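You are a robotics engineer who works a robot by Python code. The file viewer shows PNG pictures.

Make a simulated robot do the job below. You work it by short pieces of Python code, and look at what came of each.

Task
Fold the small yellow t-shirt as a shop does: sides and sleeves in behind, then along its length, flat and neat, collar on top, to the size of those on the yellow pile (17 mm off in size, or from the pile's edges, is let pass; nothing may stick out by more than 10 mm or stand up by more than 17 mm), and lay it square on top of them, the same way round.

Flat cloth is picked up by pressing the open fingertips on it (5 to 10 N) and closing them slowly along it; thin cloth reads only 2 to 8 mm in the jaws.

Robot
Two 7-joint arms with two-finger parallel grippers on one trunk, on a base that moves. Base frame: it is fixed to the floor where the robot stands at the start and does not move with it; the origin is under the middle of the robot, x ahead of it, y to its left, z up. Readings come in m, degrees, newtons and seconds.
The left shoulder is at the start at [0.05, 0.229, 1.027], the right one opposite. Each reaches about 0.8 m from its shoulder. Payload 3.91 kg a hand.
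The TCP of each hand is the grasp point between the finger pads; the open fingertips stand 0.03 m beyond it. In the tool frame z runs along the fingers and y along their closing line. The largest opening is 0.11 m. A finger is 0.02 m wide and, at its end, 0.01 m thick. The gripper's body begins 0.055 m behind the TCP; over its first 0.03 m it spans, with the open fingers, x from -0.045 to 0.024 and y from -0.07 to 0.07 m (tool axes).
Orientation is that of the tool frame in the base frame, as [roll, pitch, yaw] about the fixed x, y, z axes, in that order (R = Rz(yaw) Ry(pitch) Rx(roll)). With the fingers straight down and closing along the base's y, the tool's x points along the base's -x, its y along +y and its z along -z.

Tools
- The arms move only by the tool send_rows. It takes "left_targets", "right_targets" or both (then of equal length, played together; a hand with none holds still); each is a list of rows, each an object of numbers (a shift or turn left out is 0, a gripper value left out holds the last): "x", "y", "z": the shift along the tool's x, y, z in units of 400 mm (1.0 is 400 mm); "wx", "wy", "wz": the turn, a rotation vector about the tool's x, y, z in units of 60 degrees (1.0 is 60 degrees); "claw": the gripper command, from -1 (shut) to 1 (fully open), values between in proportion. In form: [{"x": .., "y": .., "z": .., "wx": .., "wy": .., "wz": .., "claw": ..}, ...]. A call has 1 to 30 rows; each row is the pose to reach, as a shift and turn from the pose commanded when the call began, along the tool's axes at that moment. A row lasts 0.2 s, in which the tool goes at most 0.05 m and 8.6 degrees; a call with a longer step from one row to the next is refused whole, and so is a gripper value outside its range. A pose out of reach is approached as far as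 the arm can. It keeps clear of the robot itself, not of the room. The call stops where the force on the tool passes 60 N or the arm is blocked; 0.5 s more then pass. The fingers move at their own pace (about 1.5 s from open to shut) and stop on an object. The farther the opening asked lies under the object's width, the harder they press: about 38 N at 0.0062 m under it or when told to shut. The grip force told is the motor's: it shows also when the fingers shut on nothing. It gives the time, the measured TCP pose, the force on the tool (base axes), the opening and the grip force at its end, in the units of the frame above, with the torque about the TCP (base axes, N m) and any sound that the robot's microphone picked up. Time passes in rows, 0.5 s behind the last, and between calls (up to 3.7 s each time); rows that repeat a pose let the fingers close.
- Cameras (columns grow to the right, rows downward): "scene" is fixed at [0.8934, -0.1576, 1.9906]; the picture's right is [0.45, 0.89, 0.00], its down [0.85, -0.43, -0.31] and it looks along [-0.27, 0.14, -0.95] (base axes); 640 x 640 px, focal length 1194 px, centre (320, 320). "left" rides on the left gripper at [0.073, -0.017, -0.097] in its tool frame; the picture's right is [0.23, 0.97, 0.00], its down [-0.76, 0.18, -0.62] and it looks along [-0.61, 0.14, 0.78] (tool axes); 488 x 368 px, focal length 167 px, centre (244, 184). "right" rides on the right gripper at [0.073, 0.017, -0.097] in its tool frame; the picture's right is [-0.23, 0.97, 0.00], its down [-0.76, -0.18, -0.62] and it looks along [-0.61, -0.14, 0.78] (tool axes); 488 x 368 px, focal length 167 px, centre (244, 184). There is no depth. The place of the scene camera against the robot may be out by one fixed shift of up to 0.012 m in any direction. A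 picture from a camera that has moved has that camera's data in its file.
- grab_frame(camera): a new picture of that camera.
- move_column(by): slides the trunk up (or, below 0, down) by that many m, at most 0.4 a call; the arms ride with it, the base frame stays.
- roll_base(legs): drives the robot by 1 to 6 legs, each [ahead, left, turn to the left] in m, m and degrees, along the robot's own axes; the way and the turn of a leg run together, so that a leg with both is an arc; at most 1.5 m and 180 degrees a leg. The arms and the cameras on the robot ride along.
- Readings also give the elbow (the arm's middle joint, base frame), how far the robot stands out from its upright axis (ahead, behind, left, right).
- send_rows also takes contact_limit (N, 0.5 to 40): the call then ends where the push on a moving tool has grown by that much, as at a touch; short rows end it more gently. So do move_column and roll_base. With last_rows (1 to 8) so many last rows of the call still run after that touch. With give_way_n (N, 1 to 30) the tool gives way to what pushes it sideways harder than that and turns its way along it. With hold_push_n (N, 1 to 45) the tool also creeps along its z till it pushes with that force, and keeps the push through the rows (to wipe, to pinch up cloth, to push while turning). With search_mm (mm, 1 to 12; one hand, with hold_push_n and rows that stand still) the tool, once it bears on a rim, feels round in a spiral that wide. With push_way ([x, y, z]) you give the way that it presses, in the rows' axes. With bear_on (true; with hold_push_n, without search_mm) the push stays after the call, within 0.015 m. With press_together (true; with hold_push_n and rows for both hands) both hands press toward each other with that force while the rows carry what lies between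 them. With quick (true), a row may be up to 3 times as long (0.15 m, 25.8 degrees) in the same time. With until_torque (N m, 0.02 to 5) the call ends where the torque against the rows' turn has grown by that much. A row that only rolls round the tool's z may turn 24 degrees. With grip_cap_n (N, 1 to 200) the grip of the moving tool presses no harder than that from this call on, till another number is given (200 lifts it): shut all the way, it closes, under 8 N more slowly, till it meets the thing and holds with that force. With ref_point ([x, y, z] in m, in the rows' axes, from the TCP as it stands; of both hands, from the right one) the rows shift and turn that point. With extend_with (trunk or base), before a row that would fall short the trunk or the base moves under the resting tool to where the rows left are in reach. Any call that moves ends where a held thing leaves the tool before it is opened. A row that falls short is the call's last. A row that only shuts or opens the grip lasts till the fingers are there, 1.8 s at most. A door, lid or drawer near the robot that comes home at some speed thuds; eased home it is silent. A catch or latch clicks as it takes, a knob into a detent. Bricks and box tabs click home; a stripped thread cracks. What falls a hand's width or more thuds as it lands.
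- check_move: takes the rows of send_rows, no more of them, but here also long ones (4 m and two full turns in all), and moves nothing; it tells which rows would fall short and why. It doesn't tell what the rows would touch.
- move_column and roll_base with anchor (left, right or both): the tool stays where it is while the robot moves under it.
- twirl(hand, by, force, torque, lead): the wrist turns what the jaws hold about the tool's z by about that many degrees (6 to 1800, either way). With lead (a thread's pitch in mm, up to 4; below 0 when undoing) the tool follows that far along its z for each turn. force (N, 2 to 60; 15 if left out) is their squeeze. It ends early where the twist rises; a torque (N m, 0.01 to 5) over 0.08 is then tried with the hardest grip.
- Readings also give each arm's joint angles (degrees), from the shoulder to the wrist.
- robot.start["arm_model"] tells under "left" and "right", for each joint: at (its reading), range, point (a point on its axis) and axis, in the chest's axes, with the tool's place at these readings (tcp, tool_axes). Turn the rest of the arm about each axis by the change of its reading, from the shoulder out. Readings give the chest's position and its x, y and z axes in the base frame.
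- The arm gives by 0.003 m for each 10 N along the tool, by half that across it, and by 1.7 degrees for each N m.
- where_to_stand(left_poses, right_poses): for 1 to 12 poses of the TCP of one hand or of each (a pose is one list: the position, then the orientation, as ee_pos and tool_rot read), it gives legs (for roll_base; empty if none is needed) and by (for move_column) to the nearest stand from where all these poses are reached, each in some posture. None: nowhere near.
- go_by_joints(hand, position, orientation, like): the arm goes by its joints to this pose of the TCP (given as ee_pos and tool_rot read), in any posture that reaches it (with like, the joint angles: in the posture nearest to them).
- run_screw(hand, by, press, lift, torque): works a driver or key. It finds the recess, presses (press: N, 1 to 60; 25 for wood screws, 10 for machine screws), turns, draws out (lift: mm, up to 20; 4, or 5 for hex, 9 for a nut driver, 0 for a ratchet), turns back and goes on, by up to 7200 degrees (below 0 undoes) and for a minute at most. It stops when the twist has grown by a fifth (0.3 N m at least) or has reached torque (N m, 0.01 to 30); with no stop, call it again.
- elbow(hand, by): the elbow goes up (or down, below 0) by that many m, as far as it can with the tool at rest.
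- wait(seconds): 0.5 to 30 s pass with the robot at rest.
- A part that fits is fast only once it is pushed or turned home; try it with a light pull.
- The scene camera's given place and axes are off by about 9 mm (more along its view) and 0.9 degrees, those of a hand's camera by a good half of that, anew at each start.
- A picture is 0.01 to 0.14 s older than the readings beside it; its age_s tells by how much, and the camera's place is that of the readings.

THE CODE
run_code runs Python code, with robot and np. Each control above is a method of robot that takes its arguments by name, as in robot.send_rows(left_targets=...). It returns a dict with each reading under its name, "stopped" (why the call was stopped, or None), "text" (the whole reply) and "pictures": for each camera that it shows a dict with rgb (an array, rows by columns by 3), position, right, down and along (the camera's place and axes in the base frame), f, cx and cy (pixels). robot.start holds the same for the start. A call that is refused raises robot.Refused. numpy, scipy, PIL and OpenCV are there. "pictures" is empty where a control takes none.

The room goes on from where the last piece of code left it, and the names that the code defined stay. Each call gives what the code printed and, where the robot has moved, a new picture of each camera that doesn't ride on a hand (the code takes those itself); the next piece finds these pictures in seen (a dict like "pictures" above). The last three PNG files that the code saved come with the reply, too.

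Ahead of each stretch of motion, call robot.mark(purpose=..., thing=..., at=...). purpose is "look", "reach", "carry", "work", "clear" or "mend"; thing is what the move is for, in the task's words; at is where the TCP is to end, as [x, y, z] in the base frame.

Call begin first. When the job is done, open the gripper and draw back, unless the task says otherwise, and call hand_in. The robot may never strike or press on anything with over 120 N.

Request:
begin()

```text
The code runs in /workdir/runs/start0.
clock: 0.0
left_ee_pos: [0.5041, 0.1526, 1.1202]
left_tool_rot: [-179.8, -0.2, -179.6]
left_ft_force: [0.0, 0.0, 0.0]
left_torque: [0.0, 0.0, 0.0]
left_width: 0.1101
left_gripper_force: 0.1
left_joint angles: [139.9, 17.2, -126.6, 63.1, -41.0, 98.7, -145.8]
left_elbow: [0.2531, 0.306, 1.2501]
right_ee_pos: [0.3034, -0.179, 1.1053]
right_tool_rot: [179.8, -0.3, 179.9]
right_ft_force: [0.0, 0.0, 0.0]
right_torque: [0.0, 0.0, 0.0]
right_width: 0.1101
right_gripper_force: 0.1
right_joint angles: [152.7, 45.4, -109.7, 112.4, -40.5, 99.7, -116.3]
right_elbow: [0.1621, -0.4361, 1.2291]
trunk travel left (down, up): [-0.247, 0.256]
robot x, y, heading: [-0.0002, -0.0012, 0.2]
stands out: [0.55, 0.3, 0.38, 0.5]
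chest position: [-0.0001, 0.0001, 1.0274]
chest axes: [[1.0, 0.0, 0.0], [0.0, 1.0, 0.0], [0.0, 0.0, 1.0]]
at 0 s; pictures: scene
```

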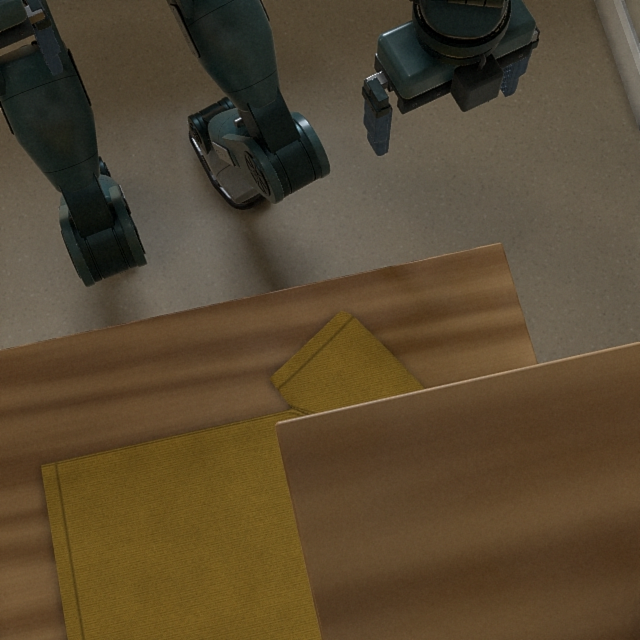

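```python
from PIL import Image
import json
print(robot.start.keys())
print(robot.start['text'])
print(robot.start['arm_model'])
def save(p,name,s=1):
    im=Image.fromarray(np.asarray(p['rgb']).astype('uint8'))
    if s!=1: im=im.resize((int(im.width*s),int(im.height*s)),Image.LANCZOS)
    im.save(name)
P={}
for c in ['scene','left','right']:
    r=robot.grab_frame(camera=c)
    p=r['pictures'][c]; P[c]=p
    print(c,{k:v for k,v in p.items() if k!='rgb'})
    save(p,c+'.png',2)
```

```text
dict_keys(['stopped', 'text', 'clock', 'left_ee_pos', 'left_tool_rot', 'left_ft_force', 'left_torque', 'left_width', 'left_gripper_force', 'left_joint angles', 'left_elbow', 'right_ee_pos', 'right_tool_rot', 'right_ft_force', 'right_torque', 'right_width', 'right_gripper_force', 'right_joint angles', 'right_elbow', 'trunk travel left (down, up)', 'robot x, y, heading', 'stands out', 'chest position', 'chest axes', 'pictures', 'arm_model'])
clock: 0.0
left_ee_pos: [0.5041, 0.1526, 1.1202]
left_tool_rot: [-179.8, -0.2, -179.6]
left_ft_force: [0.0, 0.0, 0.0]
left_torque: [0.0, 0.0, 0.0]
left_width: 0.1101
left_gripper_force: 0.1
left_joint angles: [139.9, 17.2, -126.6, 63.1, -41.0, 98.7, -145.8]
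left_elbow: [0.2531, 0.306, 1.2501]
right_ee_pos: [0.3034, -0.179, 1.1053]
right_tool_rot: [179.8, -0.3, 179.9]
right_ft_force: [0.0, 0.0, 0.0]
right_torque: [0.0, 0.0, 0.0]
right_width: 0.1101
right_gripper_force: 0.1
right_joint angles: [152.7, 45.4, -109.7, 112.4, -40.5, 99.7, -116.3]
right_elbow: [0.1621, -0.4361, 1.2291]
trunk travel left (down, up): [-0.247, 0.256]
robot x, y, heading: [-0.0002, -0.0012, 0.2]
stands out: [0.55, 0.3, 0.38, 0.5]
chest position: [-0.0001, 0.0001, 1.0274]
chest axes: [[1.0, 0.0, 0.0], [0.0, 1.0, 0.0], [0.0, 0.0, 1.0]]
{'left': {'at': [139.94, 17.25, -126.61, 63.12, -41.03, 98.71, -145.8], 'range': [[-66.0, 170.0], [-23.0, 147.0], [-147.0, 147.0], [2.0, 144.0], [-164.0, 164.0], [-115.0, 115.0], [-172.0, 172.0]], 'point': [[0.05, 0.1646, 0.0], [0.05, 0.229, 0.0], [0.1072, 0.2566, 0.068], [0.2527, 0.3056, 0.2226], [0.3371, 0.265, 0.2519], [0.5047, 0.1529, 0.2826], [0.5045, 0.1527, 0.2276]], 'axis': [[0.0, -1.0, 0.0], [-0.7654, 0.0, 0.6436], [-0.6146, -0.2965, -0.731], [0.5006, 0.5696, -0.6519], [-0.8217, 0.5497, -0.1506], [0.5565, 0.8308, -0.0039], [0.0028, 0.0028, 1.0]], 'slides': [False, False, False, False, False, False, False], 'tcp': [0.5042, 0.1524, 0.0926], 'tool_axes': [[-1.0, -0.0067, 0.0028], [-0.0067, 1.0, -0.0028], [-0.0028, -0.0028, -1.0]]}, 'right': {'at': [152.67, 45.4, -109.72, 112.36, -40.54, 99.73, -116.28], 'range': [[-66.0, 170.0], [-23.0, 147.0], [-147.0, 147.0], [2.0, 144.0], [-164.0, 164.0], [-115.0, 115.0], [-172.0, 172.0]], 'point': [[0.05, -0.1646, 0.0], [0.05, -0.229, 0.0], [0.08, -0.2952, 0.058], [0.1621, -0.4365, 0.2022], [0.2148, -0.36, 0.2334], [0.3044, -0.18, 0.2681], [0.3041, -0.1798, 0.2131]], 'axis': [[0.0, -1.0, 0.0], [0.8884, 0.0, -0.4591], [0.3223, -0.712, 0.6238], [-0.726, 0.237, 0.6456], [0.4392, 0.8821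, 0.1701], [-0.8957, 0.4447, 0.0068], [-0.0056, 0.0039, -1.0]], 'slides': [False, False, False, False, False, False, False], 'tcp': [0.3034, -0.1792, 0.0781], 'tool_axes': [[-1.0, 0.0021, 0.0056], [0.0021, 1.0, 0.0039], [-0.0056, 0.0039, -1.0]]}}
scene {'position': array([ 0.8934, -0.1576,  1.9906]), 'right': array([0.4501, 0.893 , 0.    ]), 'down': array([ 0.85  , -0.4284, -0.3067]), 'along': array([-0.2739,  0.138 , -0.9518]), 'f': 1194.3, 'cx': 320.0, 'cy': 320.0, 'age_s': 0.013}
left {'position': array([0.4322, 0.135 , 1.2177]), 'right': array([-0.2337,  0.9723, -0.0029]), 'down': array([0.7617, 0.1849, 0.621 ]), 'along': array([ 0.6043,  0.143 , -0.7839]), 'f': 167.1, 'cx': 244.0, 'cy': 184.0, 'age_s': 0.03}
right {'position': array([ 0.2314, -0.1629,  1.2039]), 'right': array([0.2293, 0.9734, 0.0022]), 'down': array([ 0.7642, -0.1813,  0.6189]), 'along': array([ 0.6028, -0.1403, -0.7854]), 'f': 167.1, 'cx': 244.0, 'cy': 184.0, 'age_s': 0.043}
at 0 s; pictures: scene.png, left.png, right.png
```

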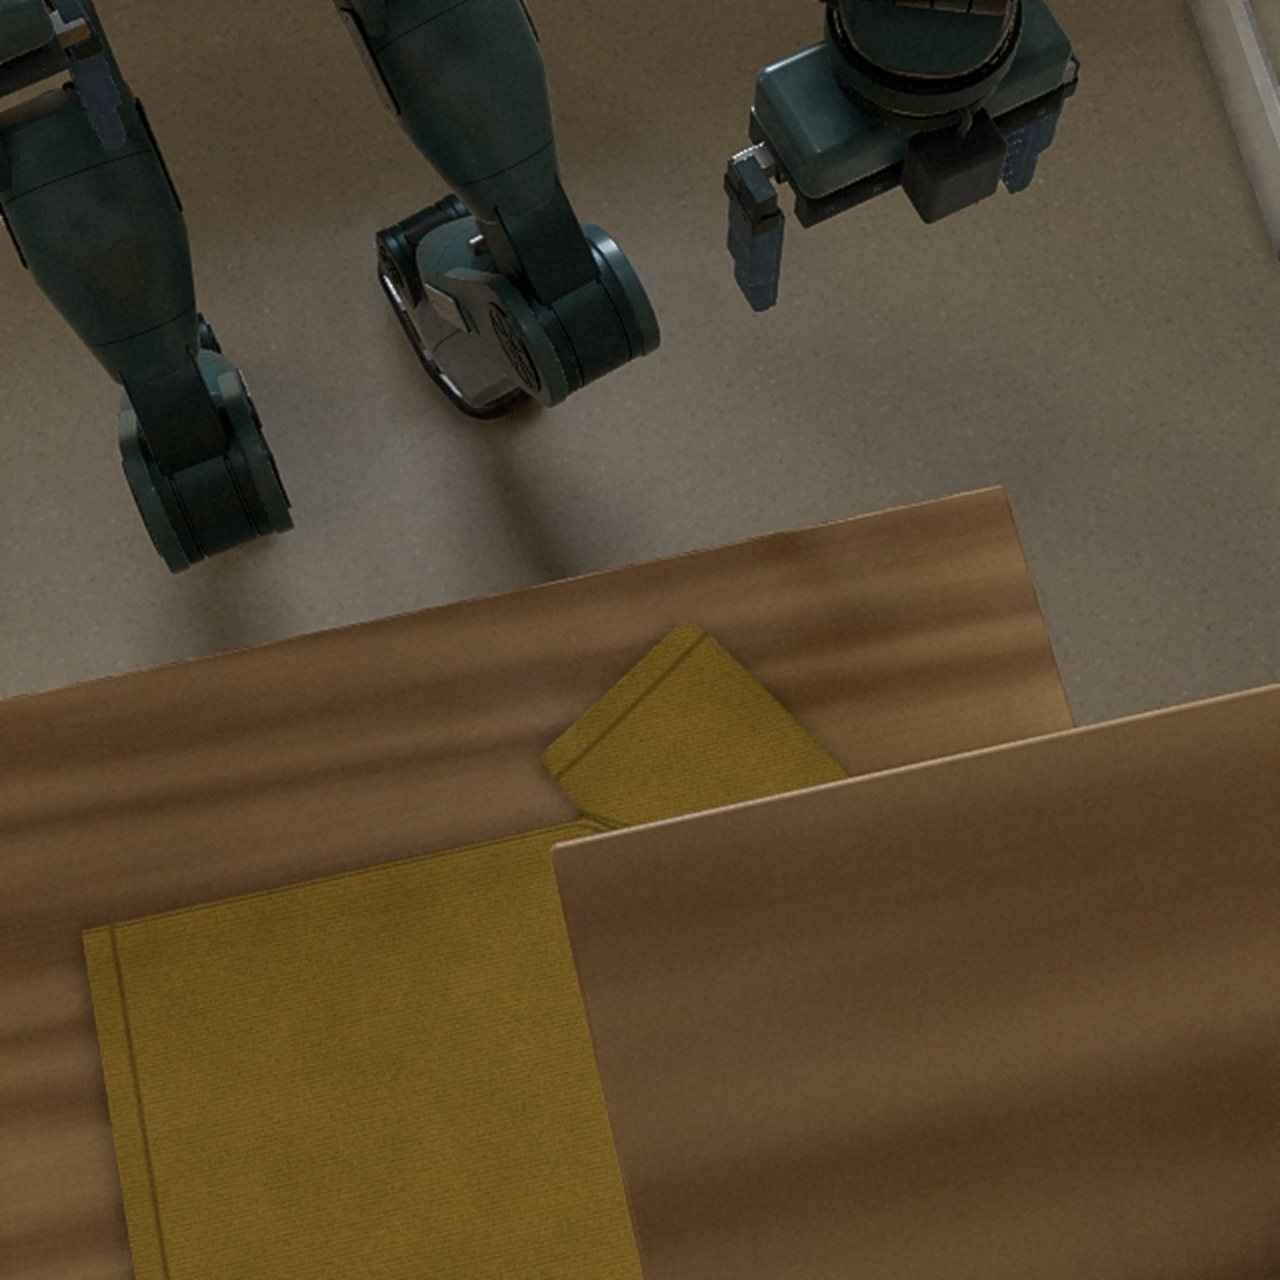

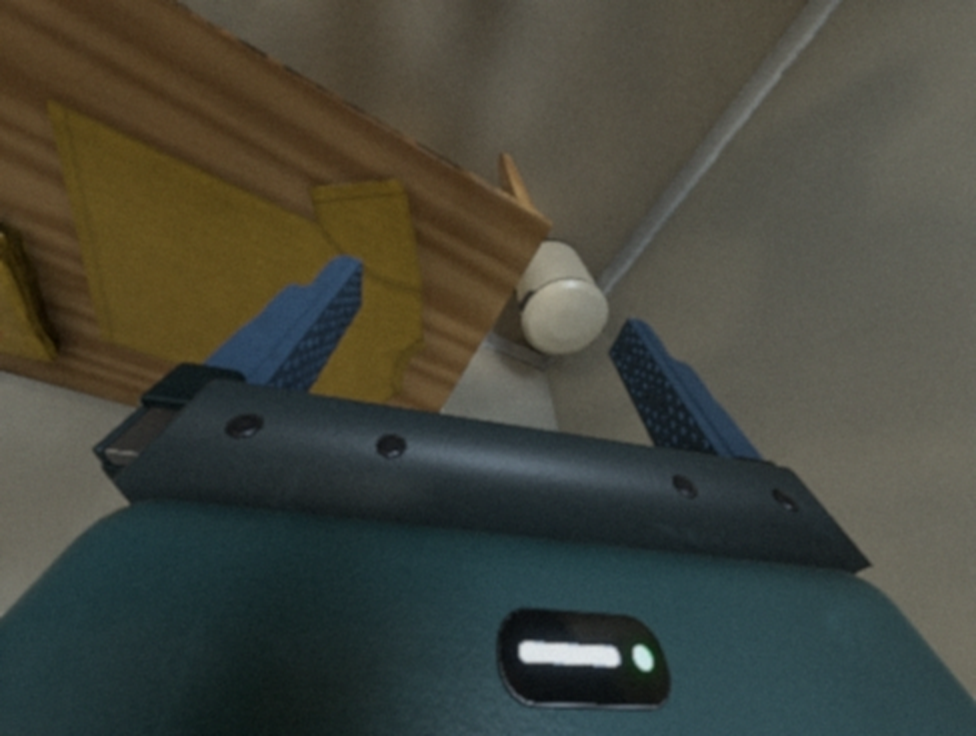

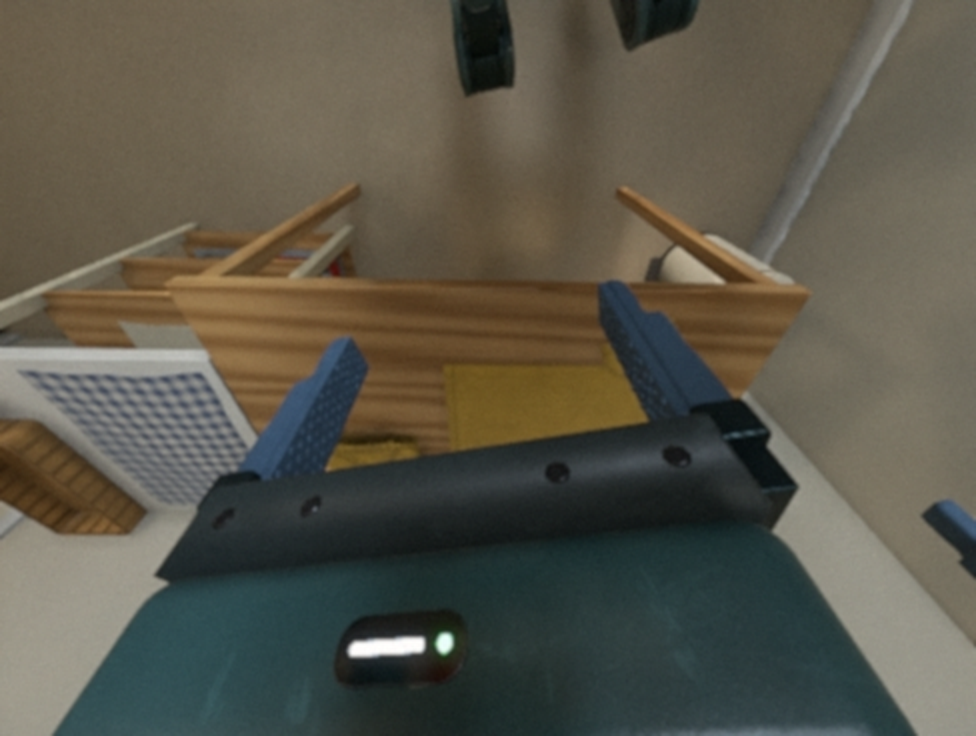

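```python
import cv2
from scipy.spatial.transform import Rotation as Rot
def ray(p,u,v):
    d=np.array(p['along'])+(u-p['cx'])/p['f']*np.array(p['right'])+(v-p['cy'])/p['f']*np.array(p['down'])
    return np.array(p['position']),d/np.linalg.norm(d)
def tri(obs):
    A=np.zeros((3,3));b=np.zeros(3)
    for p,u,v in obs:
        o,d=ray(p,u,v);M=np.eye(3)-np.outer(d,d);A+=M;b+=M@o
    X=np.linalg.solve(A,b)
    return X,[round(float(np.linalg.norm(np.cross(X-ray(*o)[0],ray(*o)[1]))),4) for o in obs]
def onz(p,u,v,z):
    o,d=ray(p,u,v);return o+d*(z-o[2])/d[2]
def proj(p,X):
    X=np.asarray(X,float)-p['position'];w=X@p['along']
    return np.stack([p['cx']+p['f']*(X@p['right'])/w,p['cy']+p['f']*(X@p['down'])/w],-1),w
S,L,R=P['scene'],P['left'],P['right']
print('corner',tri([(S,500.5,243),(L,551/2,224/2),(R,808/2,291/2)]))
print('hem',tri([(S,41,465),(L,49/2,101/2),(R,444/2,365/2)]))
print('sleeve a',tri([(S,343,311),(L,400/2,180/2)]))
print('sleeve b',tri([(S,271,380),(L,311/2,187/2)]))
for nm,p in [('l',L),('r',R)]:
    save(p,nm+'.png',3)
```

```text
corner (array([0.54278533, 0.24387222, 0.74977926]), [0.0036, 0.0073, 0.0046])
hem (array([ 0.54499624, -0.31226137,  0.76585225]), [0.007, 0.0078, 0.0016])
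sleeve a (array([0.534049  , 0.04731884, 0.74293849]), [0.0041, 0.0041])
sleeve b (array([ 0.56849746, -0.05904742,  0.7474664 ]), [0.0057, 0.0057])
at 0 s; pictures: l.png, r.png
```

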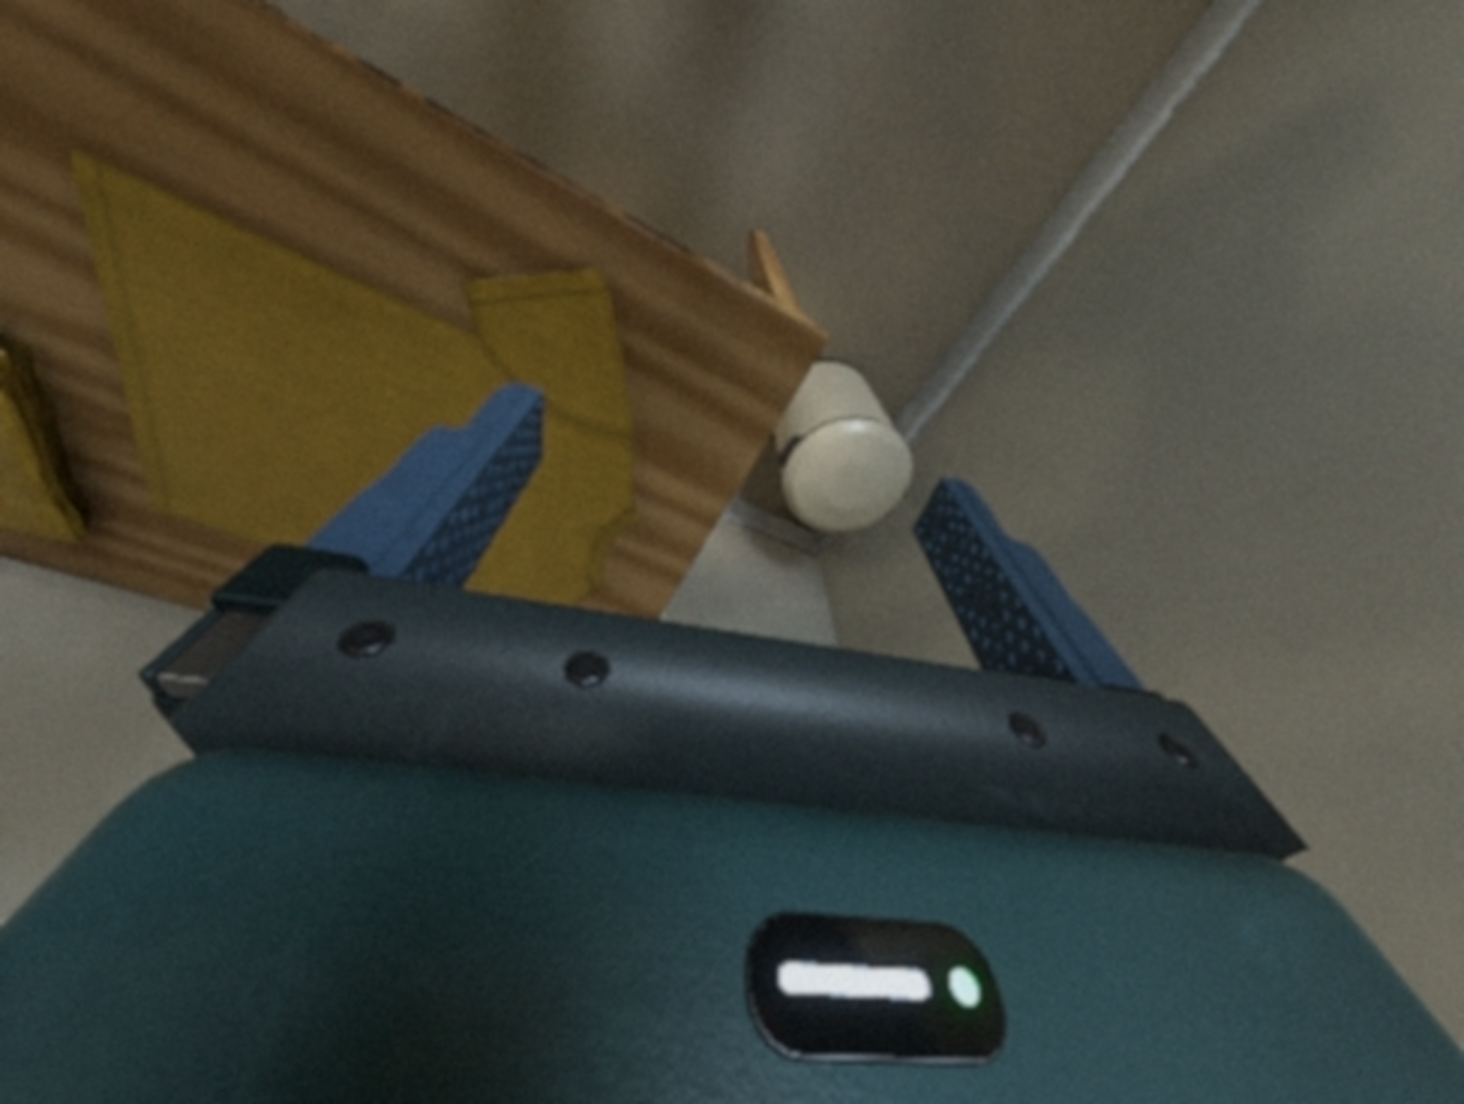

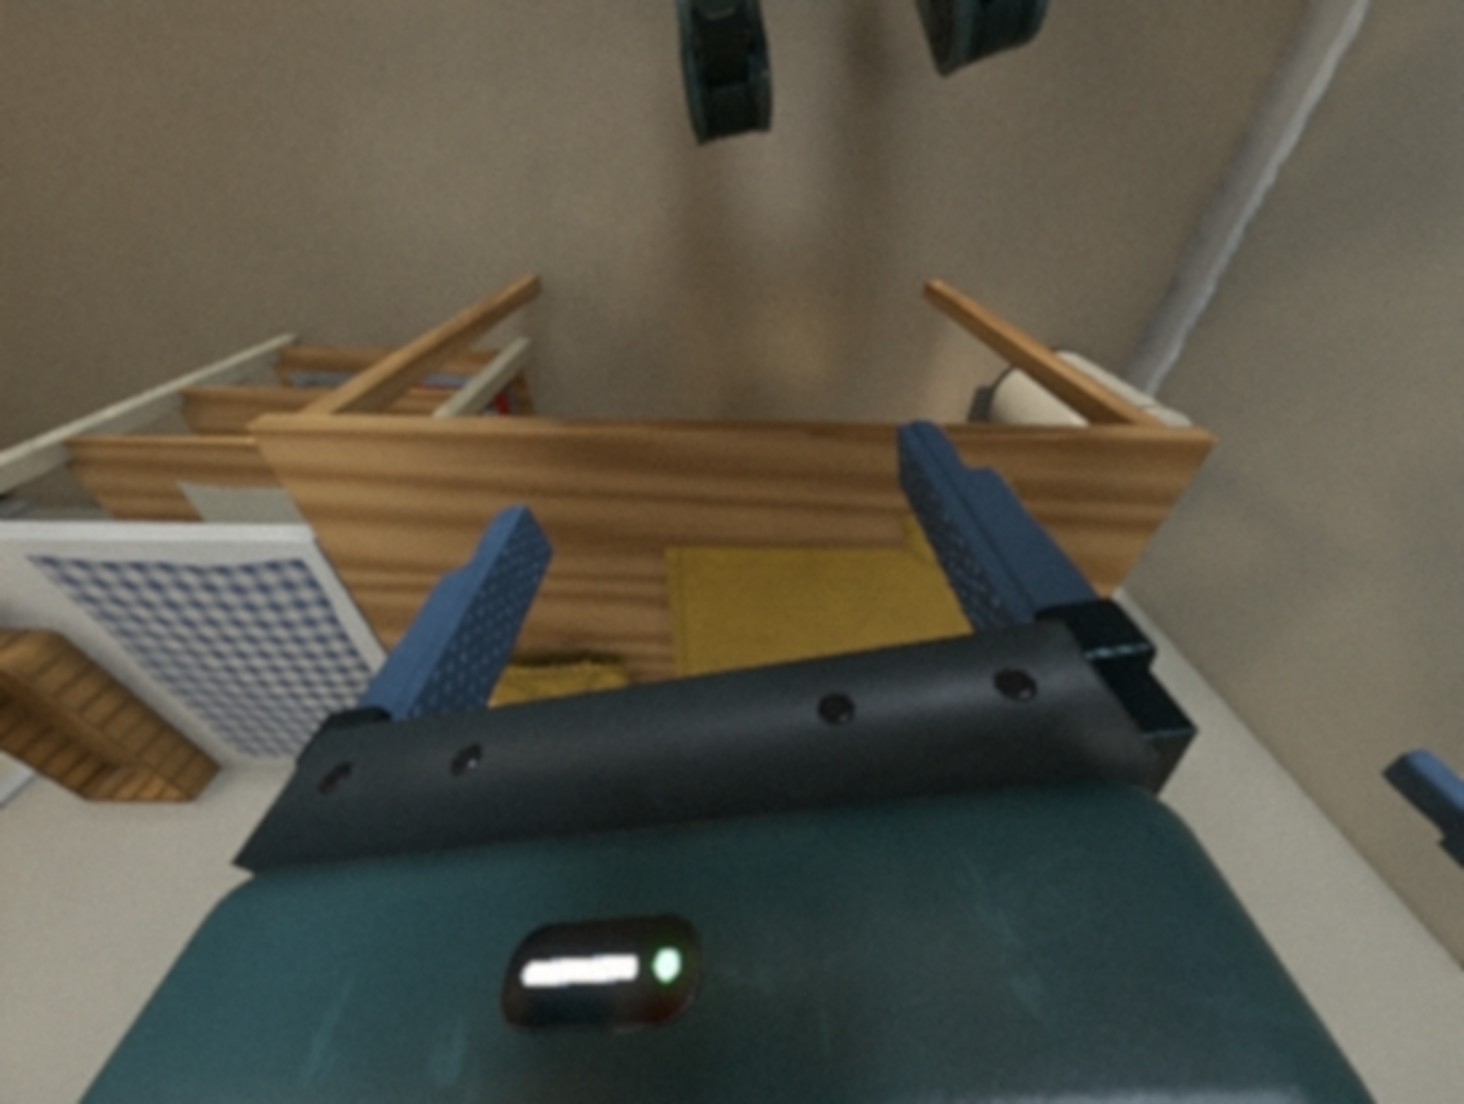

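```python
from PIL import ImageDraw
def topview(p,z,xr=(0.3,1.3),yr=(-1.0,0.4),res=0.001,grid=0.1,gain=1.0):
    # picture: up = +x, left = +y
    xs=np.arange(xr[1],xr[0],-res);ys=np.arange(yr[1],yr[0],-res)
    X,Y=np.meshgrid(xs,ys,indexing='ij')
    uv,w=proj(p,np.stack([X,Y,np.full_like(X,z)],-1))
    uv[w<=0.01]=-10
    im=cv2.remap(np.asarray(p['rgb']).astype('uint8'),uv[...,0].astype('float32')-0.5,uv[...,1].astype('float32')-0.5,cv2.INTER_CUBIC)
    im=np.clip(im*gain,0,255).astype('uint8')
    im=Image.fromarray(im)
    if grid:
        d=ImageDraw.Draw(im,'RGBA')
        for x in np.arange(np.ceil(xr[0]/grid)*grid,xr[1],grid):
            r=(xr[1]-x)/res; d.line([(0,r),(im.width,r)],fill=(0,255,255,70)); d.text((2,r),f'{x:.2f}',fill=(255,255,255,255))
        for y in np.arange(np.ceil(yr[0]/grid)*grid,yr[1],grid):
            c=(yr[1]-y)/res; d.line([(c,0),(c,im.height)],fill=(0,255,255,70)); d.text((c+2,2),f'{y:.2f}',fill=(255,255,255,255))
    return im
for nm,p in [('s',S),('l',L),('r',R)]:
    topview(p,0.75,xr=(0.2,1.3),gain=1.5).save('t'+nm+'.png')
```

```text
at 0 s; pictures: ts.png, tl.png, tr.png
```

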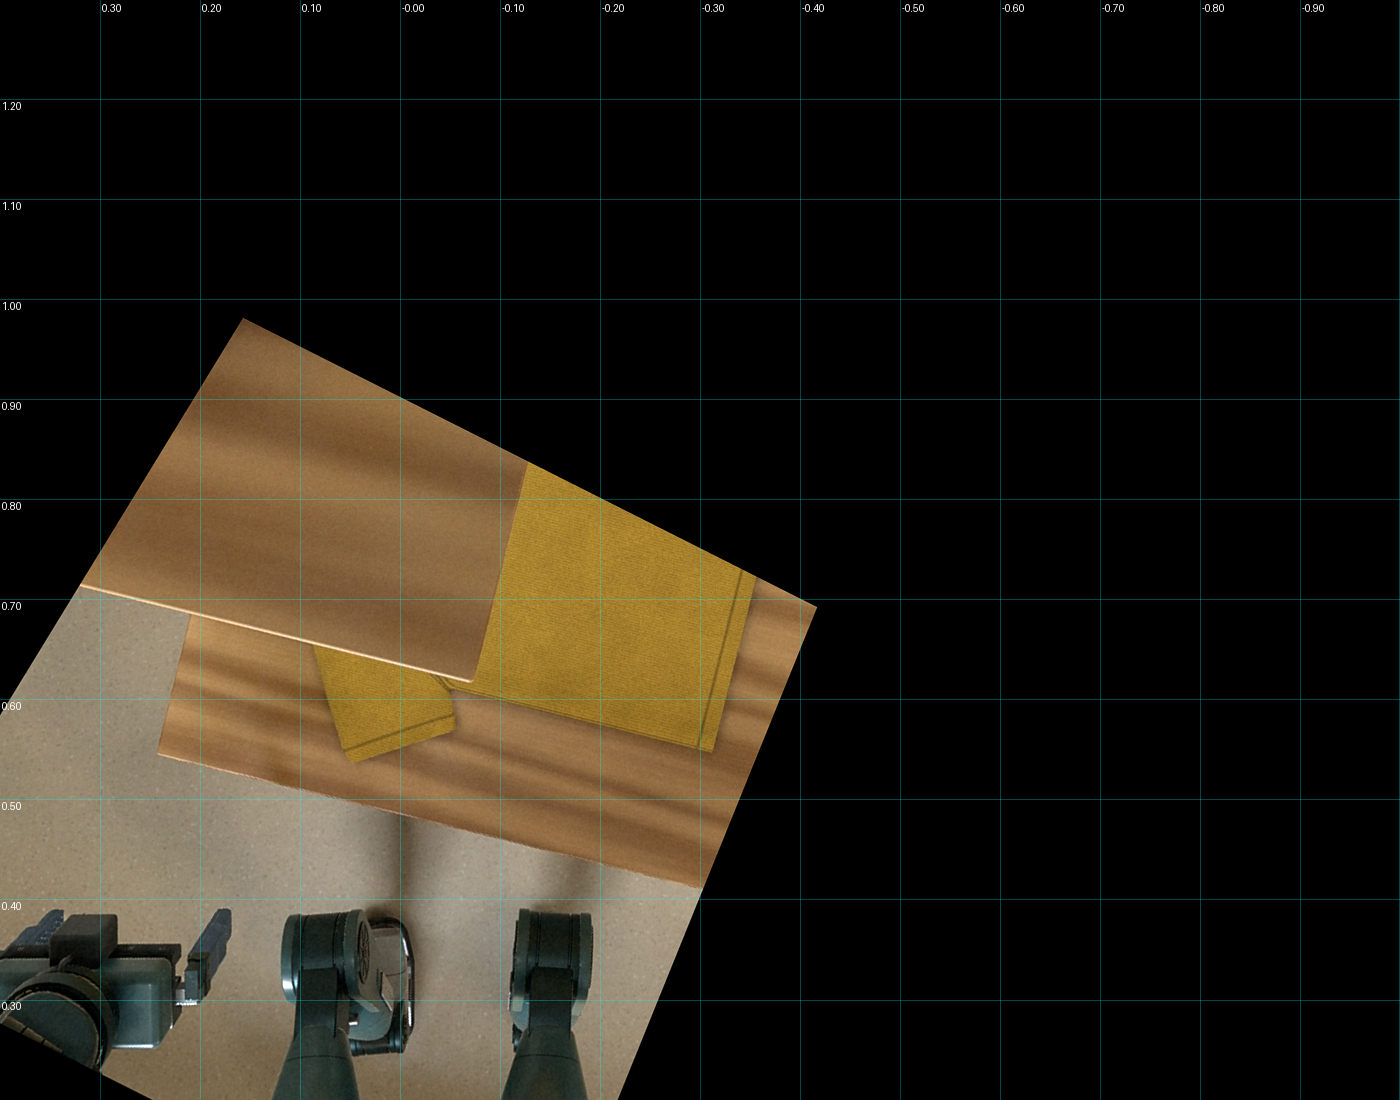

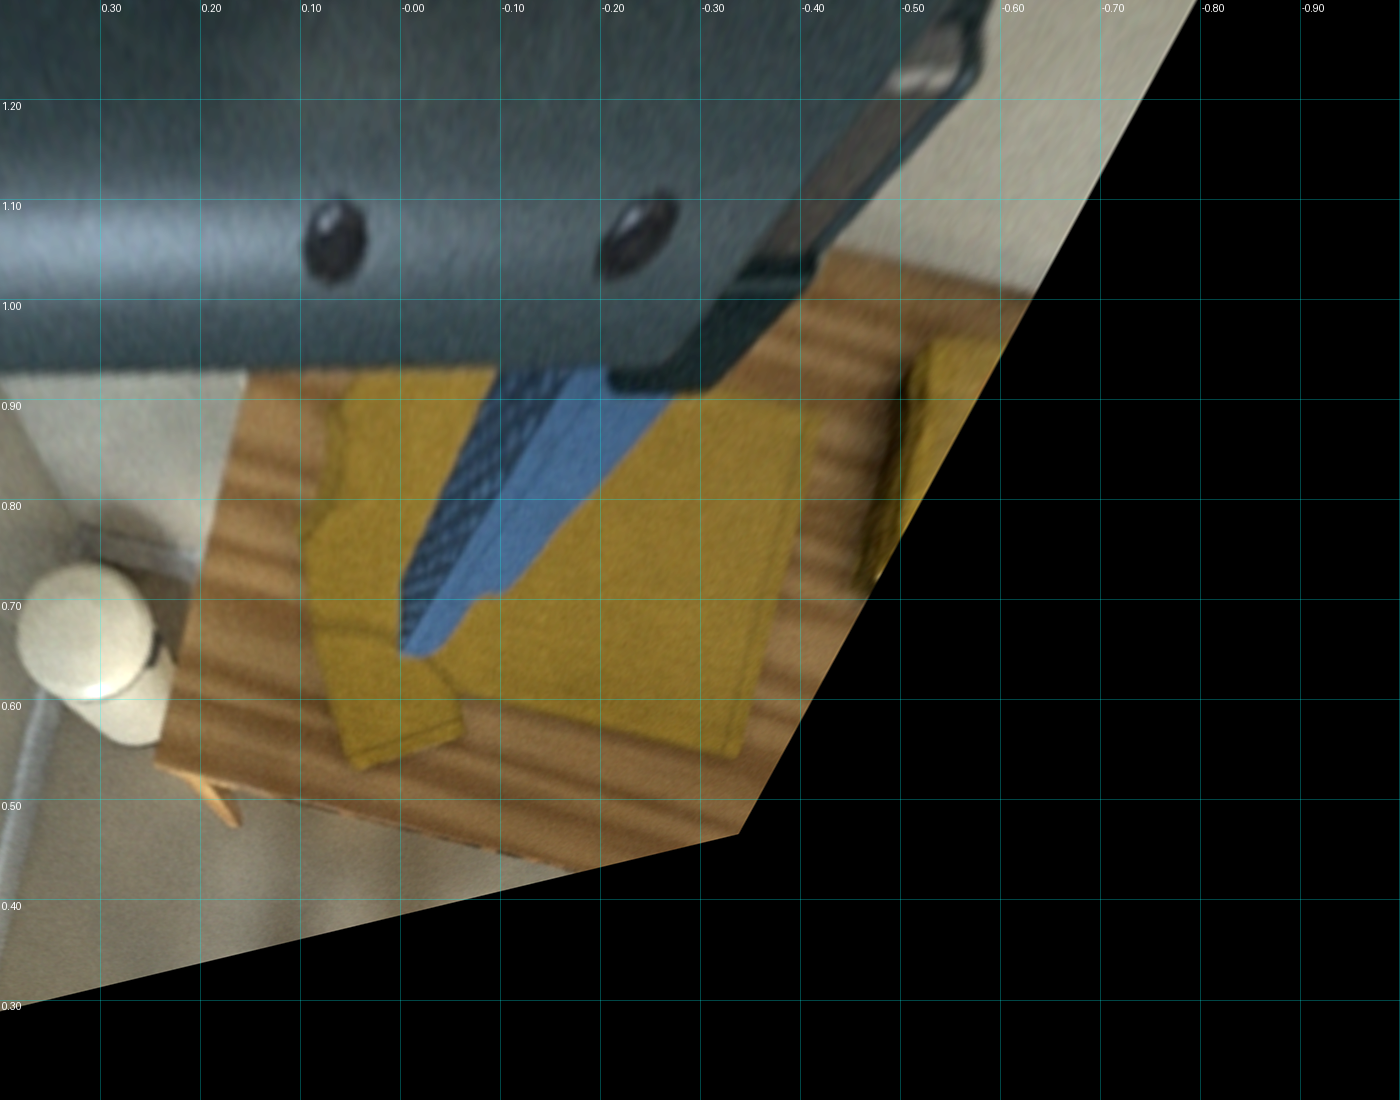

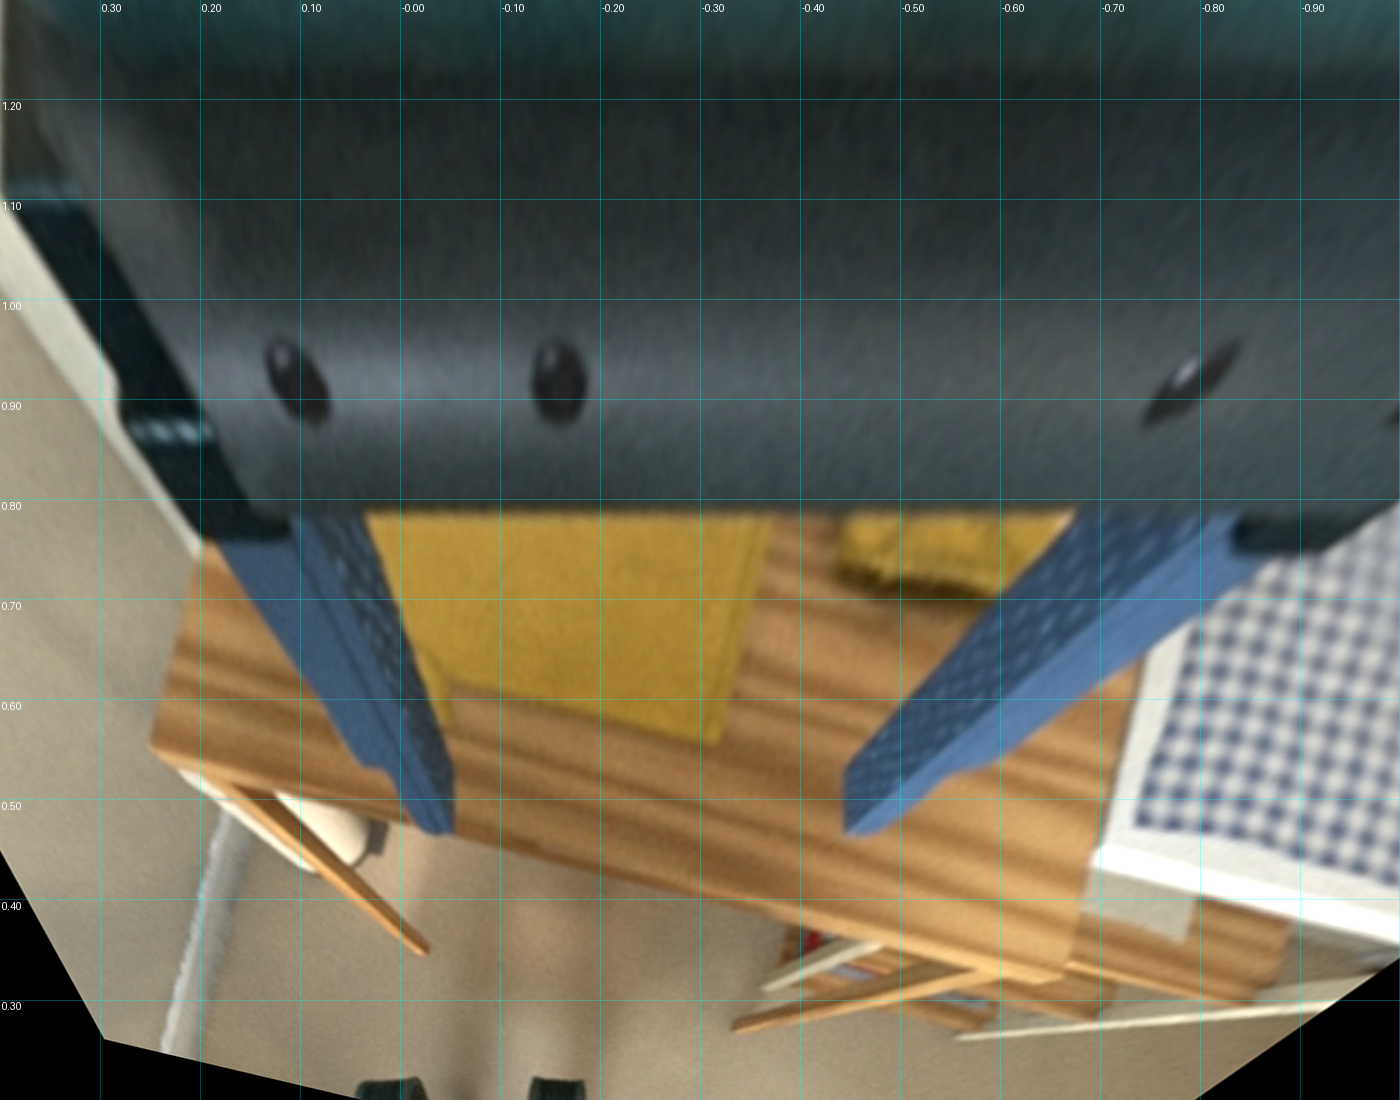

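```python
ZT=0.75
a=onz(S,500.5,243,ZT);b=onz(S,0,350.5,ZT)
t=(a-b)[:2];t/=np.linalg.norm(t);n=np.array([t[1],-t[0]])
print(a,b,t,n,np.degrees(np.arctan2(n[1],n[0])))
O=a[:2].copy();TH=np.arctan2(n[1],n[0])
def T2B(u,v,z): return np.array([*(O+u*n+v*t),z])
def B2T(X): X=np.asarray(X);return np.array([(X[:2]-O)@n,(X[:2]-O)@t,X[2]])
for nm,(p,u,v) in dict(hemN=(S,41,465),pit=(S,290,409),slA=(S,343,311),slB=(S,271,380),hemNl=(L,73/3,151/3),hemFl=(L,156/3,510/3),neckN=(L,634/3,512/3),shN=(L,633/3,435/3),pileF=(L,90/3,535/3),pileN=(L,10/3,335/3),back=(L,100/3,585/3),tabR=(R,251/3,428/3),pileNr=(R,628/3,662/3)).items():
    print(nm,B2T(onz(p,u,v,ZT)).round(3))
print('robot',B2T([0,0,0]))
def Rtool(yaw=0,pitch=0,roll=0):
    # fingers down, closing along table v at yaw 0; pitch>0 tips the fingers away from the robot; all in table frame
    R0=np.diag([-1.,1,-1])
    return (Rot.from_euler('z',TH)*Rot.from_euler('x',roll,degrees=True)*Rot.from_euler('y',-pitch,degrees=True)*Rot.from_euler('z',yaw,degrees=True)).as_matrix()@R0
def eul(Rm): return Rot.from_matrix(Rm).as_euler('xyz',degrees=True)
for u in [0.3,0.45,0.56]:
  for pit in [0,30]:
    lp=[list(T2B(u,-0.2,0.78))+list(eul(Rtool(0,pit)))]
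    rp=[list(T2B(u,-0.52,0.78))+list(eul(Rtool(0,pit)))]
    try:
        r=robot.where_to_stand(left_poses=lp,right_poses=rp); print(u,pit,r['text'])
    except Exception as e: print(u,pit,e)
```

```text
[0.54641936 0.24250005 0.75      ] [ 0.4114592  -0.30266401  0.75      ] [0.2403047  0.97069751] [ 0.97069751 -0.2403047 ] -13.90452498258962
hemN [ 0.134 -0.537  0.75 ]
pit [ 0.133 -0.27   0.75 ]
slA [ 0.039 -0.189  0.75 ]
slB [ 0.097 -0.283  0.75 ]
hemNl [ 0.135 -0.561  0.75 ]
hemFl [ 0.49  -0.562  0.75 ]
neckN [ 0.244 -0.086  0.75 ]
shN [ 0.157 -0.12   0.75 ]
pileF [ 0.568 -0.637  0.75 ]
pileN [ 0.323 -0.645  0.75 ]
back [ 0.66  -0.645  0.75 ]
tabR [ 0.002 -0.929  0.75 ]
pileNr [ 0.346 -0.607  0.75 ]
robot [-0.47213401 -0.36670133  0.        ]
0.3 0 legs: [[0.3, -0.075, 0.0], [0.0, 0.0, -15.0]]
by: 0.0
0.3 30 legs: [[0.225, 0.0, 0.0]]
by: 0.0
0.45 0 legs: [[0.3, -0.15, 0.0], [0.0, 0.0, -15.0]]
by: 0.0
0.45 30 legs: [[0.3, -0.075, 0.0], [0.0, 0.0, -15.0]]
by: 0.0
0.56 0 legs: None
by: None
0.56 30 legs: None
by: None
at 0 s; pictures: scene
```

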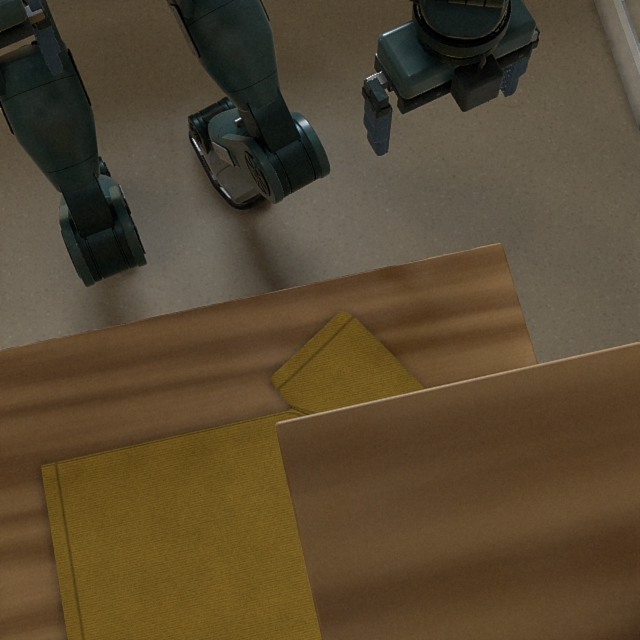

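```python
ST=dict(robot.start)
def upd(r,show=True):
    global ST
    for k,v in r.items():
        if k not in('pictures',): ST[k]=v
    if show: status(r)
    return r
def pose(h):
    return np.array(ST[h+'_ee_pos'],float),Rot.from_euler('xyz',ST[h+'_tool_rot'],degrees=True).as_matrix()
def status(r=None):
    r=r or ST
    print('t',ST['clock'],'stopped',r.get('stopped'))
    for h in('left','right'):
        p,Rm=pose(h)
        Rt=Rot.from_euler('z',-TH).as_matrix()@Rm
        F=Rot.from_euler('z',-TH).apply(ST[h+'_ft_force'])
        print(h,'uvz',B2T(p).round(4),'z',Rt[:,2].round(2),'x',Rt[:,0].round(2),'F',F.round(1),'w',ST[h+'_width'],'g',ST[h+'_gripper_force'],'q',ST[h+'_joint angles'],'elb',B2T(ST[h+'_elbow']).round(2))
    b=ST['robot x, y, heading'];print('base',B2T([b[0],b[1],0]).round(3)[:2],round(b[2]-np.degrees(TH),1),'chest',ST['chest position'])
def claw(w): return float(np.clip(2*w/0.11-1,-1,1))
def row(h,p,Rm,w=None,ref=None):
    p0,R0=ref or pose(h)
    d=R0.T@(np.asarray(p)-p0)/0.4; rv=np.degrees(Rot.from_matrix(R0.T@Rm).as_rotvec())/60
    o=dict(x=d[0],y=d[1],z=d[2],wx=rv[0],wy=rv[1],wz=rv[2])
    o={k:float(v) for k,v in o.items()}
    if w is not None:o['claw']=claw(w)
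    return o
from scipy.spatial.transform import Slerp
from scipy.interpolate import PchipInterpolator
def ease(N,a=0.25):
    s=(np.arange(N)+0.5)/N; v=np.minimum(1,np.minimum(s,1-s)/a+0.15); return np.cumsum(v)/v.sum()
def path(h,wps,N,knots=None,ea=True):
    # wps: list of (p,R,w) ; smooth through them from the present pose
    p0,R0=pose(h);ps=[p0]+[np.asarray(w[0]) for w in wps];Rs=Rot.from_matrix([R0]+[w[1] for w in wps])
    if knots is None:
        seg=[max(np.linalg.norm(ps[i+1]-ps[i])/0.05,np.degrees((Rs[i].inv()*Rs[i+1]).magnitude())/8.6,1e-3) for i in range(len(wps))]
        knots=np.cumsum(seg)/sum(seg)
    k=np.r_[0,knots];k[-1]=1
    s=np.clip(ease(N) if ea else np.arange(1,N+1)/N,0,1)
    Pp=PchipInterpolator(k,np.array(ps))(s) if len(wps)>1 else p0+np.outer(s,ps[1]-p0)
    Rr=Slerp(k,Rs)(s).as_matrix()
    out=[]
    for i in range(N):
        j=min(np.searchsorted(k,s[i]-1e-9)-1,len(wps)-1);j=max(j,0)
        out.append(row(h,Pp[i],Rr[i],wps[j][2]))
    return out
def maxstep(rows):
    P_=np.array([[0,0,0]]+[[r['x'],r['y'],r['z']] for r in rows])*0.4
    R_=Rot.from_rotvec(np.radians(np.array([[0,0,0]]+[[r['wx'],r['wy'],r['wz']] for r in rows])*60))
    return round(float(np.linalg.norm(np.diff(P_,axis=0),axis=1).max()),4),round(float(np.degrees((R_[:-1].inv()*R_[1:]).magnitude()).max()),2)
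def asif(p,Rm,stand):
    # the pose now that stands to the body as (p,Rm) would from stand=(u,v,heading in table frame)
    b=ST['robot x, y, heading'];Rn=Rot.from_euler('z',b[2],degrees=True).as_matrix()
    Rs=Rot.from_euler('z',TH+np.radians(stand[2])).as_matrix();ps=T2B(stand[0],stand[1],0)
    return np.array([b[0],b[1],0])+Rn@Rs.T@(p-ps),Rn@Rs.T@Rm
def chk(stand=None,**hands):
    kw={}
    for h,l in hands.items():
        kw[h+'_targets']=[row(h,*(asif(p,Rm,stand) if stand else (p,Rm))) for p,Rm in l]
    try: return robot.check_move(**kw)['text']
    except Exception as e: return 'REFUSED '+str(e)
status()
A=(-0.28,-0.37,0)
for yl in(-90,90):
    print('left',yl,chk(A,left=[(T2B(0.05,-0.2,1.04),Rtool(0,15)),(T2B(0.06,-0.2,0.78),Rtool(yl)),(T2B(-0.03,-0.2,0.79),Rtool(yl)),(T2B(0.12,-0.2,0.9),Rtool(yl,-10)),(T2B(0.25,-0.2,0.8),Rtool(yl,-30))]))
    print('right',yl,chk(A,right=[(T2B(0.14,-0.55,1.04),Rtool(0,15)),(T2B(0.15,-0.52,0.78),Rtool(yl)),(T2B(0.06,-0.52,0.79),Rtool(yl)),(T2B(0.12,-0.52,0.84),Rtool(yl,-10)),(T2B(0.17,-0.52,0.8),Rtool(yl,-30))]))
for pit in(25,35,45):
    r=robot.where_to_stand(left_poses=[list(T2B(0.55,-0.2,0.775))+list(eul(Rtool(0,pit)))],right_poses=[list(T2B(0.47,-0.52,0.775))+list(eul(Rtool(0,pit)))]);print('far',pit,r['text'])
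    r=robot.where_to_stand(left_poses=[list(T2B(0.56,-0.65,0.82))+list(eul(Rtool(0,pit)))],right_poses=[list(T2B(0.56,-0.81,0.82))+list(eul(Rtool(0,pit)))]);print('pile',pit,r['text'])
```

```text
t 0.0 stopped None
left uvz [-0.0195 -0.0974  1.1202] z [-0. -0. -1.] x [-0.97 -0.25  0.  ] F [0. 0. 0.] w 0.1101 g 0.1 q [139.9, 17.2, -126.6, 63.1, -41.0, 98.7, -145.8] elb [-0.3  -0.01  1.25]
right uvz [-0.1346 -0.4675  1.1053] z [-0.01  0.   -1.  ] x [-0.97 -0.24  0.01] F [0. 0. 0.] w 0.1101 g 0.1 q [152.7, 45.4, -109.7, 112.4, -40.5, 99.7, -116.3] elb [-0.21 -0.75  1.23]
base [-0.472 -0.368] 14.1 chest [-0.0001, 0.0001, 1.0274]
left -90 left hand would fall short: row 2, 3, 4, 5 (row 2: joint 7 at its end (1 is at the shoulder); short by 0.053 m and 19.0 degrees; another posture of the arm reaches the last pose; with extend_with the robot looks for a place from which the rows are in reach)
right -90 every row is in reach
left 90 left hand would fall short: row 3 (row 3: joint 4 at its end (1 is at the shoulder); short by 0.014 m and 0.0 degrees; another posture of the arm reaches the last pose; with extend_with the robot looks for a place from which the rows are in reach)
right 90 right hand would fall short: row 2, 3, 4, 5 (row 2: joint 7 at its end (1 is at the shoulder); short by 0.087 m and 31.0 degrees; another posture of the arm reaches the last pose; with extend_with the robot looks for a place from which the rows are in reach)
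far 25 legs: [[0.3, -0.15, 0.0], [0.0, 0.0, -15.0]]
by: 0.0
pile 25 legs: None
by: None
far 35 legs: [[0.3, -0.15, 0.0], [0.0, 0.0, -15.0]]
by: 0.0
pile 35 legs: None
by: None
far 45 legs: [[0.3, -0.15, 0.0], [0.0, 0.0, -15.0]]
by: 0.0
pile 45 legs: None
by: None
at 0 s; pictures: scene
```

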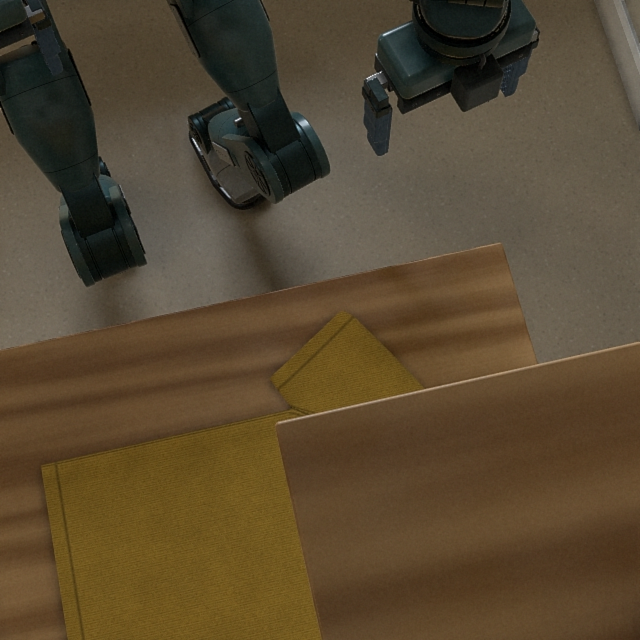

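```python
lp,lR=asif(T2B(0.06,-0.2,1.04),Rtool(0,18),A)
rp,rR=asif(T2B(0.15,-0.55,1.04),Rtool(-28,15,-7),A)
lr=path('left',[(lp,lR,0.11)],9);rr=path('right',[(rp,rR,0.11)],9)
print(maxstep(lr),maxstep(rr),robot.check_move(left_targets=lr,right_targets=rr)['text'])
robot.mark(purpose='reach',thing='small yellow t-shirt',at=list(T2B(0.06,-0.2,1.04)))
upd(robot.send_rows(left_targets=lr,right_targets=rr))
def snap(c):
    p=robot.grab_frame(camera=c)['pictures'][c]; HIST.append((ST['clock'],c,p)); return p
HIST=[(0,'scene',S),(0,'left',L),(0,'right',R)]
L1=snap('left');R1=snap('right')
g=T2B(A[0],A[1],0);print(g)
upd(robot.roll_base(legs=[[float(g[0]),float(g[1]),float(np.degrees(TH))-0.2]]))
L2=snap('left');R2=snap('right')
save(L2,'l.png',3);save(R2,'r.png',3)
```

```text
(0.025, 2.47) (0.0194, 4.28) every row is in reach
t 2.4 stopped None
left uvz [-0.1837 -0.1206  1.0397] z [ 0.3   0.08 -0.95] x [-0.92 -0.23 -0.31] F [0.1 0.8 0.2] w 0.1101 g 0.0 q [150.9, 47.8, -113.5, 127.5, -62.0, 82.0, -108.1] elb [-0.42  0.11  1.22]
right uvz [-0.0107 -0.4383  1.0399] z [ 0.28 -0.05 -0.96] x [-0.93  0.22 -0.28] F [0.1 0.3 0.1] w 0.1101 g 0.1 q [145.7, 36.8, -121.9, 108.2, -64.4, 82.4, -94.7] elb [-0.18 -0.71  1.24]
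base [-0.472 -0.368] 14.1 chest [0.0, -0.0001, 1.0281]
[ 0.18571132 -0.04937271  0.        ]
t 4.2 stopped None
left uvz [ 0.0545 -0.226   1.0395] z [ 0.31  0.01 -0.95] x [-0.95 -0.   -0.31] F [0.4 0.4 0. ] w 0.1101 g 0.1 q [150.9, 47.7, -113.5, 127.4, -62.0, 82.0, -108.2] elb [-0.12  0.05  1.22]
right uvz [ 0.1451 -0.5753  1.04  ] z [ 0.26 -0.12 -0.96] x [-0.85  0.43 -0.29] F [ 0.3 -0.1  0. ] w 0.1101 g 0.1 q [145.8, 36.7, -121.9, 108.3, -64.5, 82.4, -94.6] elb [-0.08 -0.8   1.24]
base [-0.282 -0.394] 0.2 chest [0.1746, -0.0727, 1.0282]
at 4 s; pictures: scene, l.png, r.png
```

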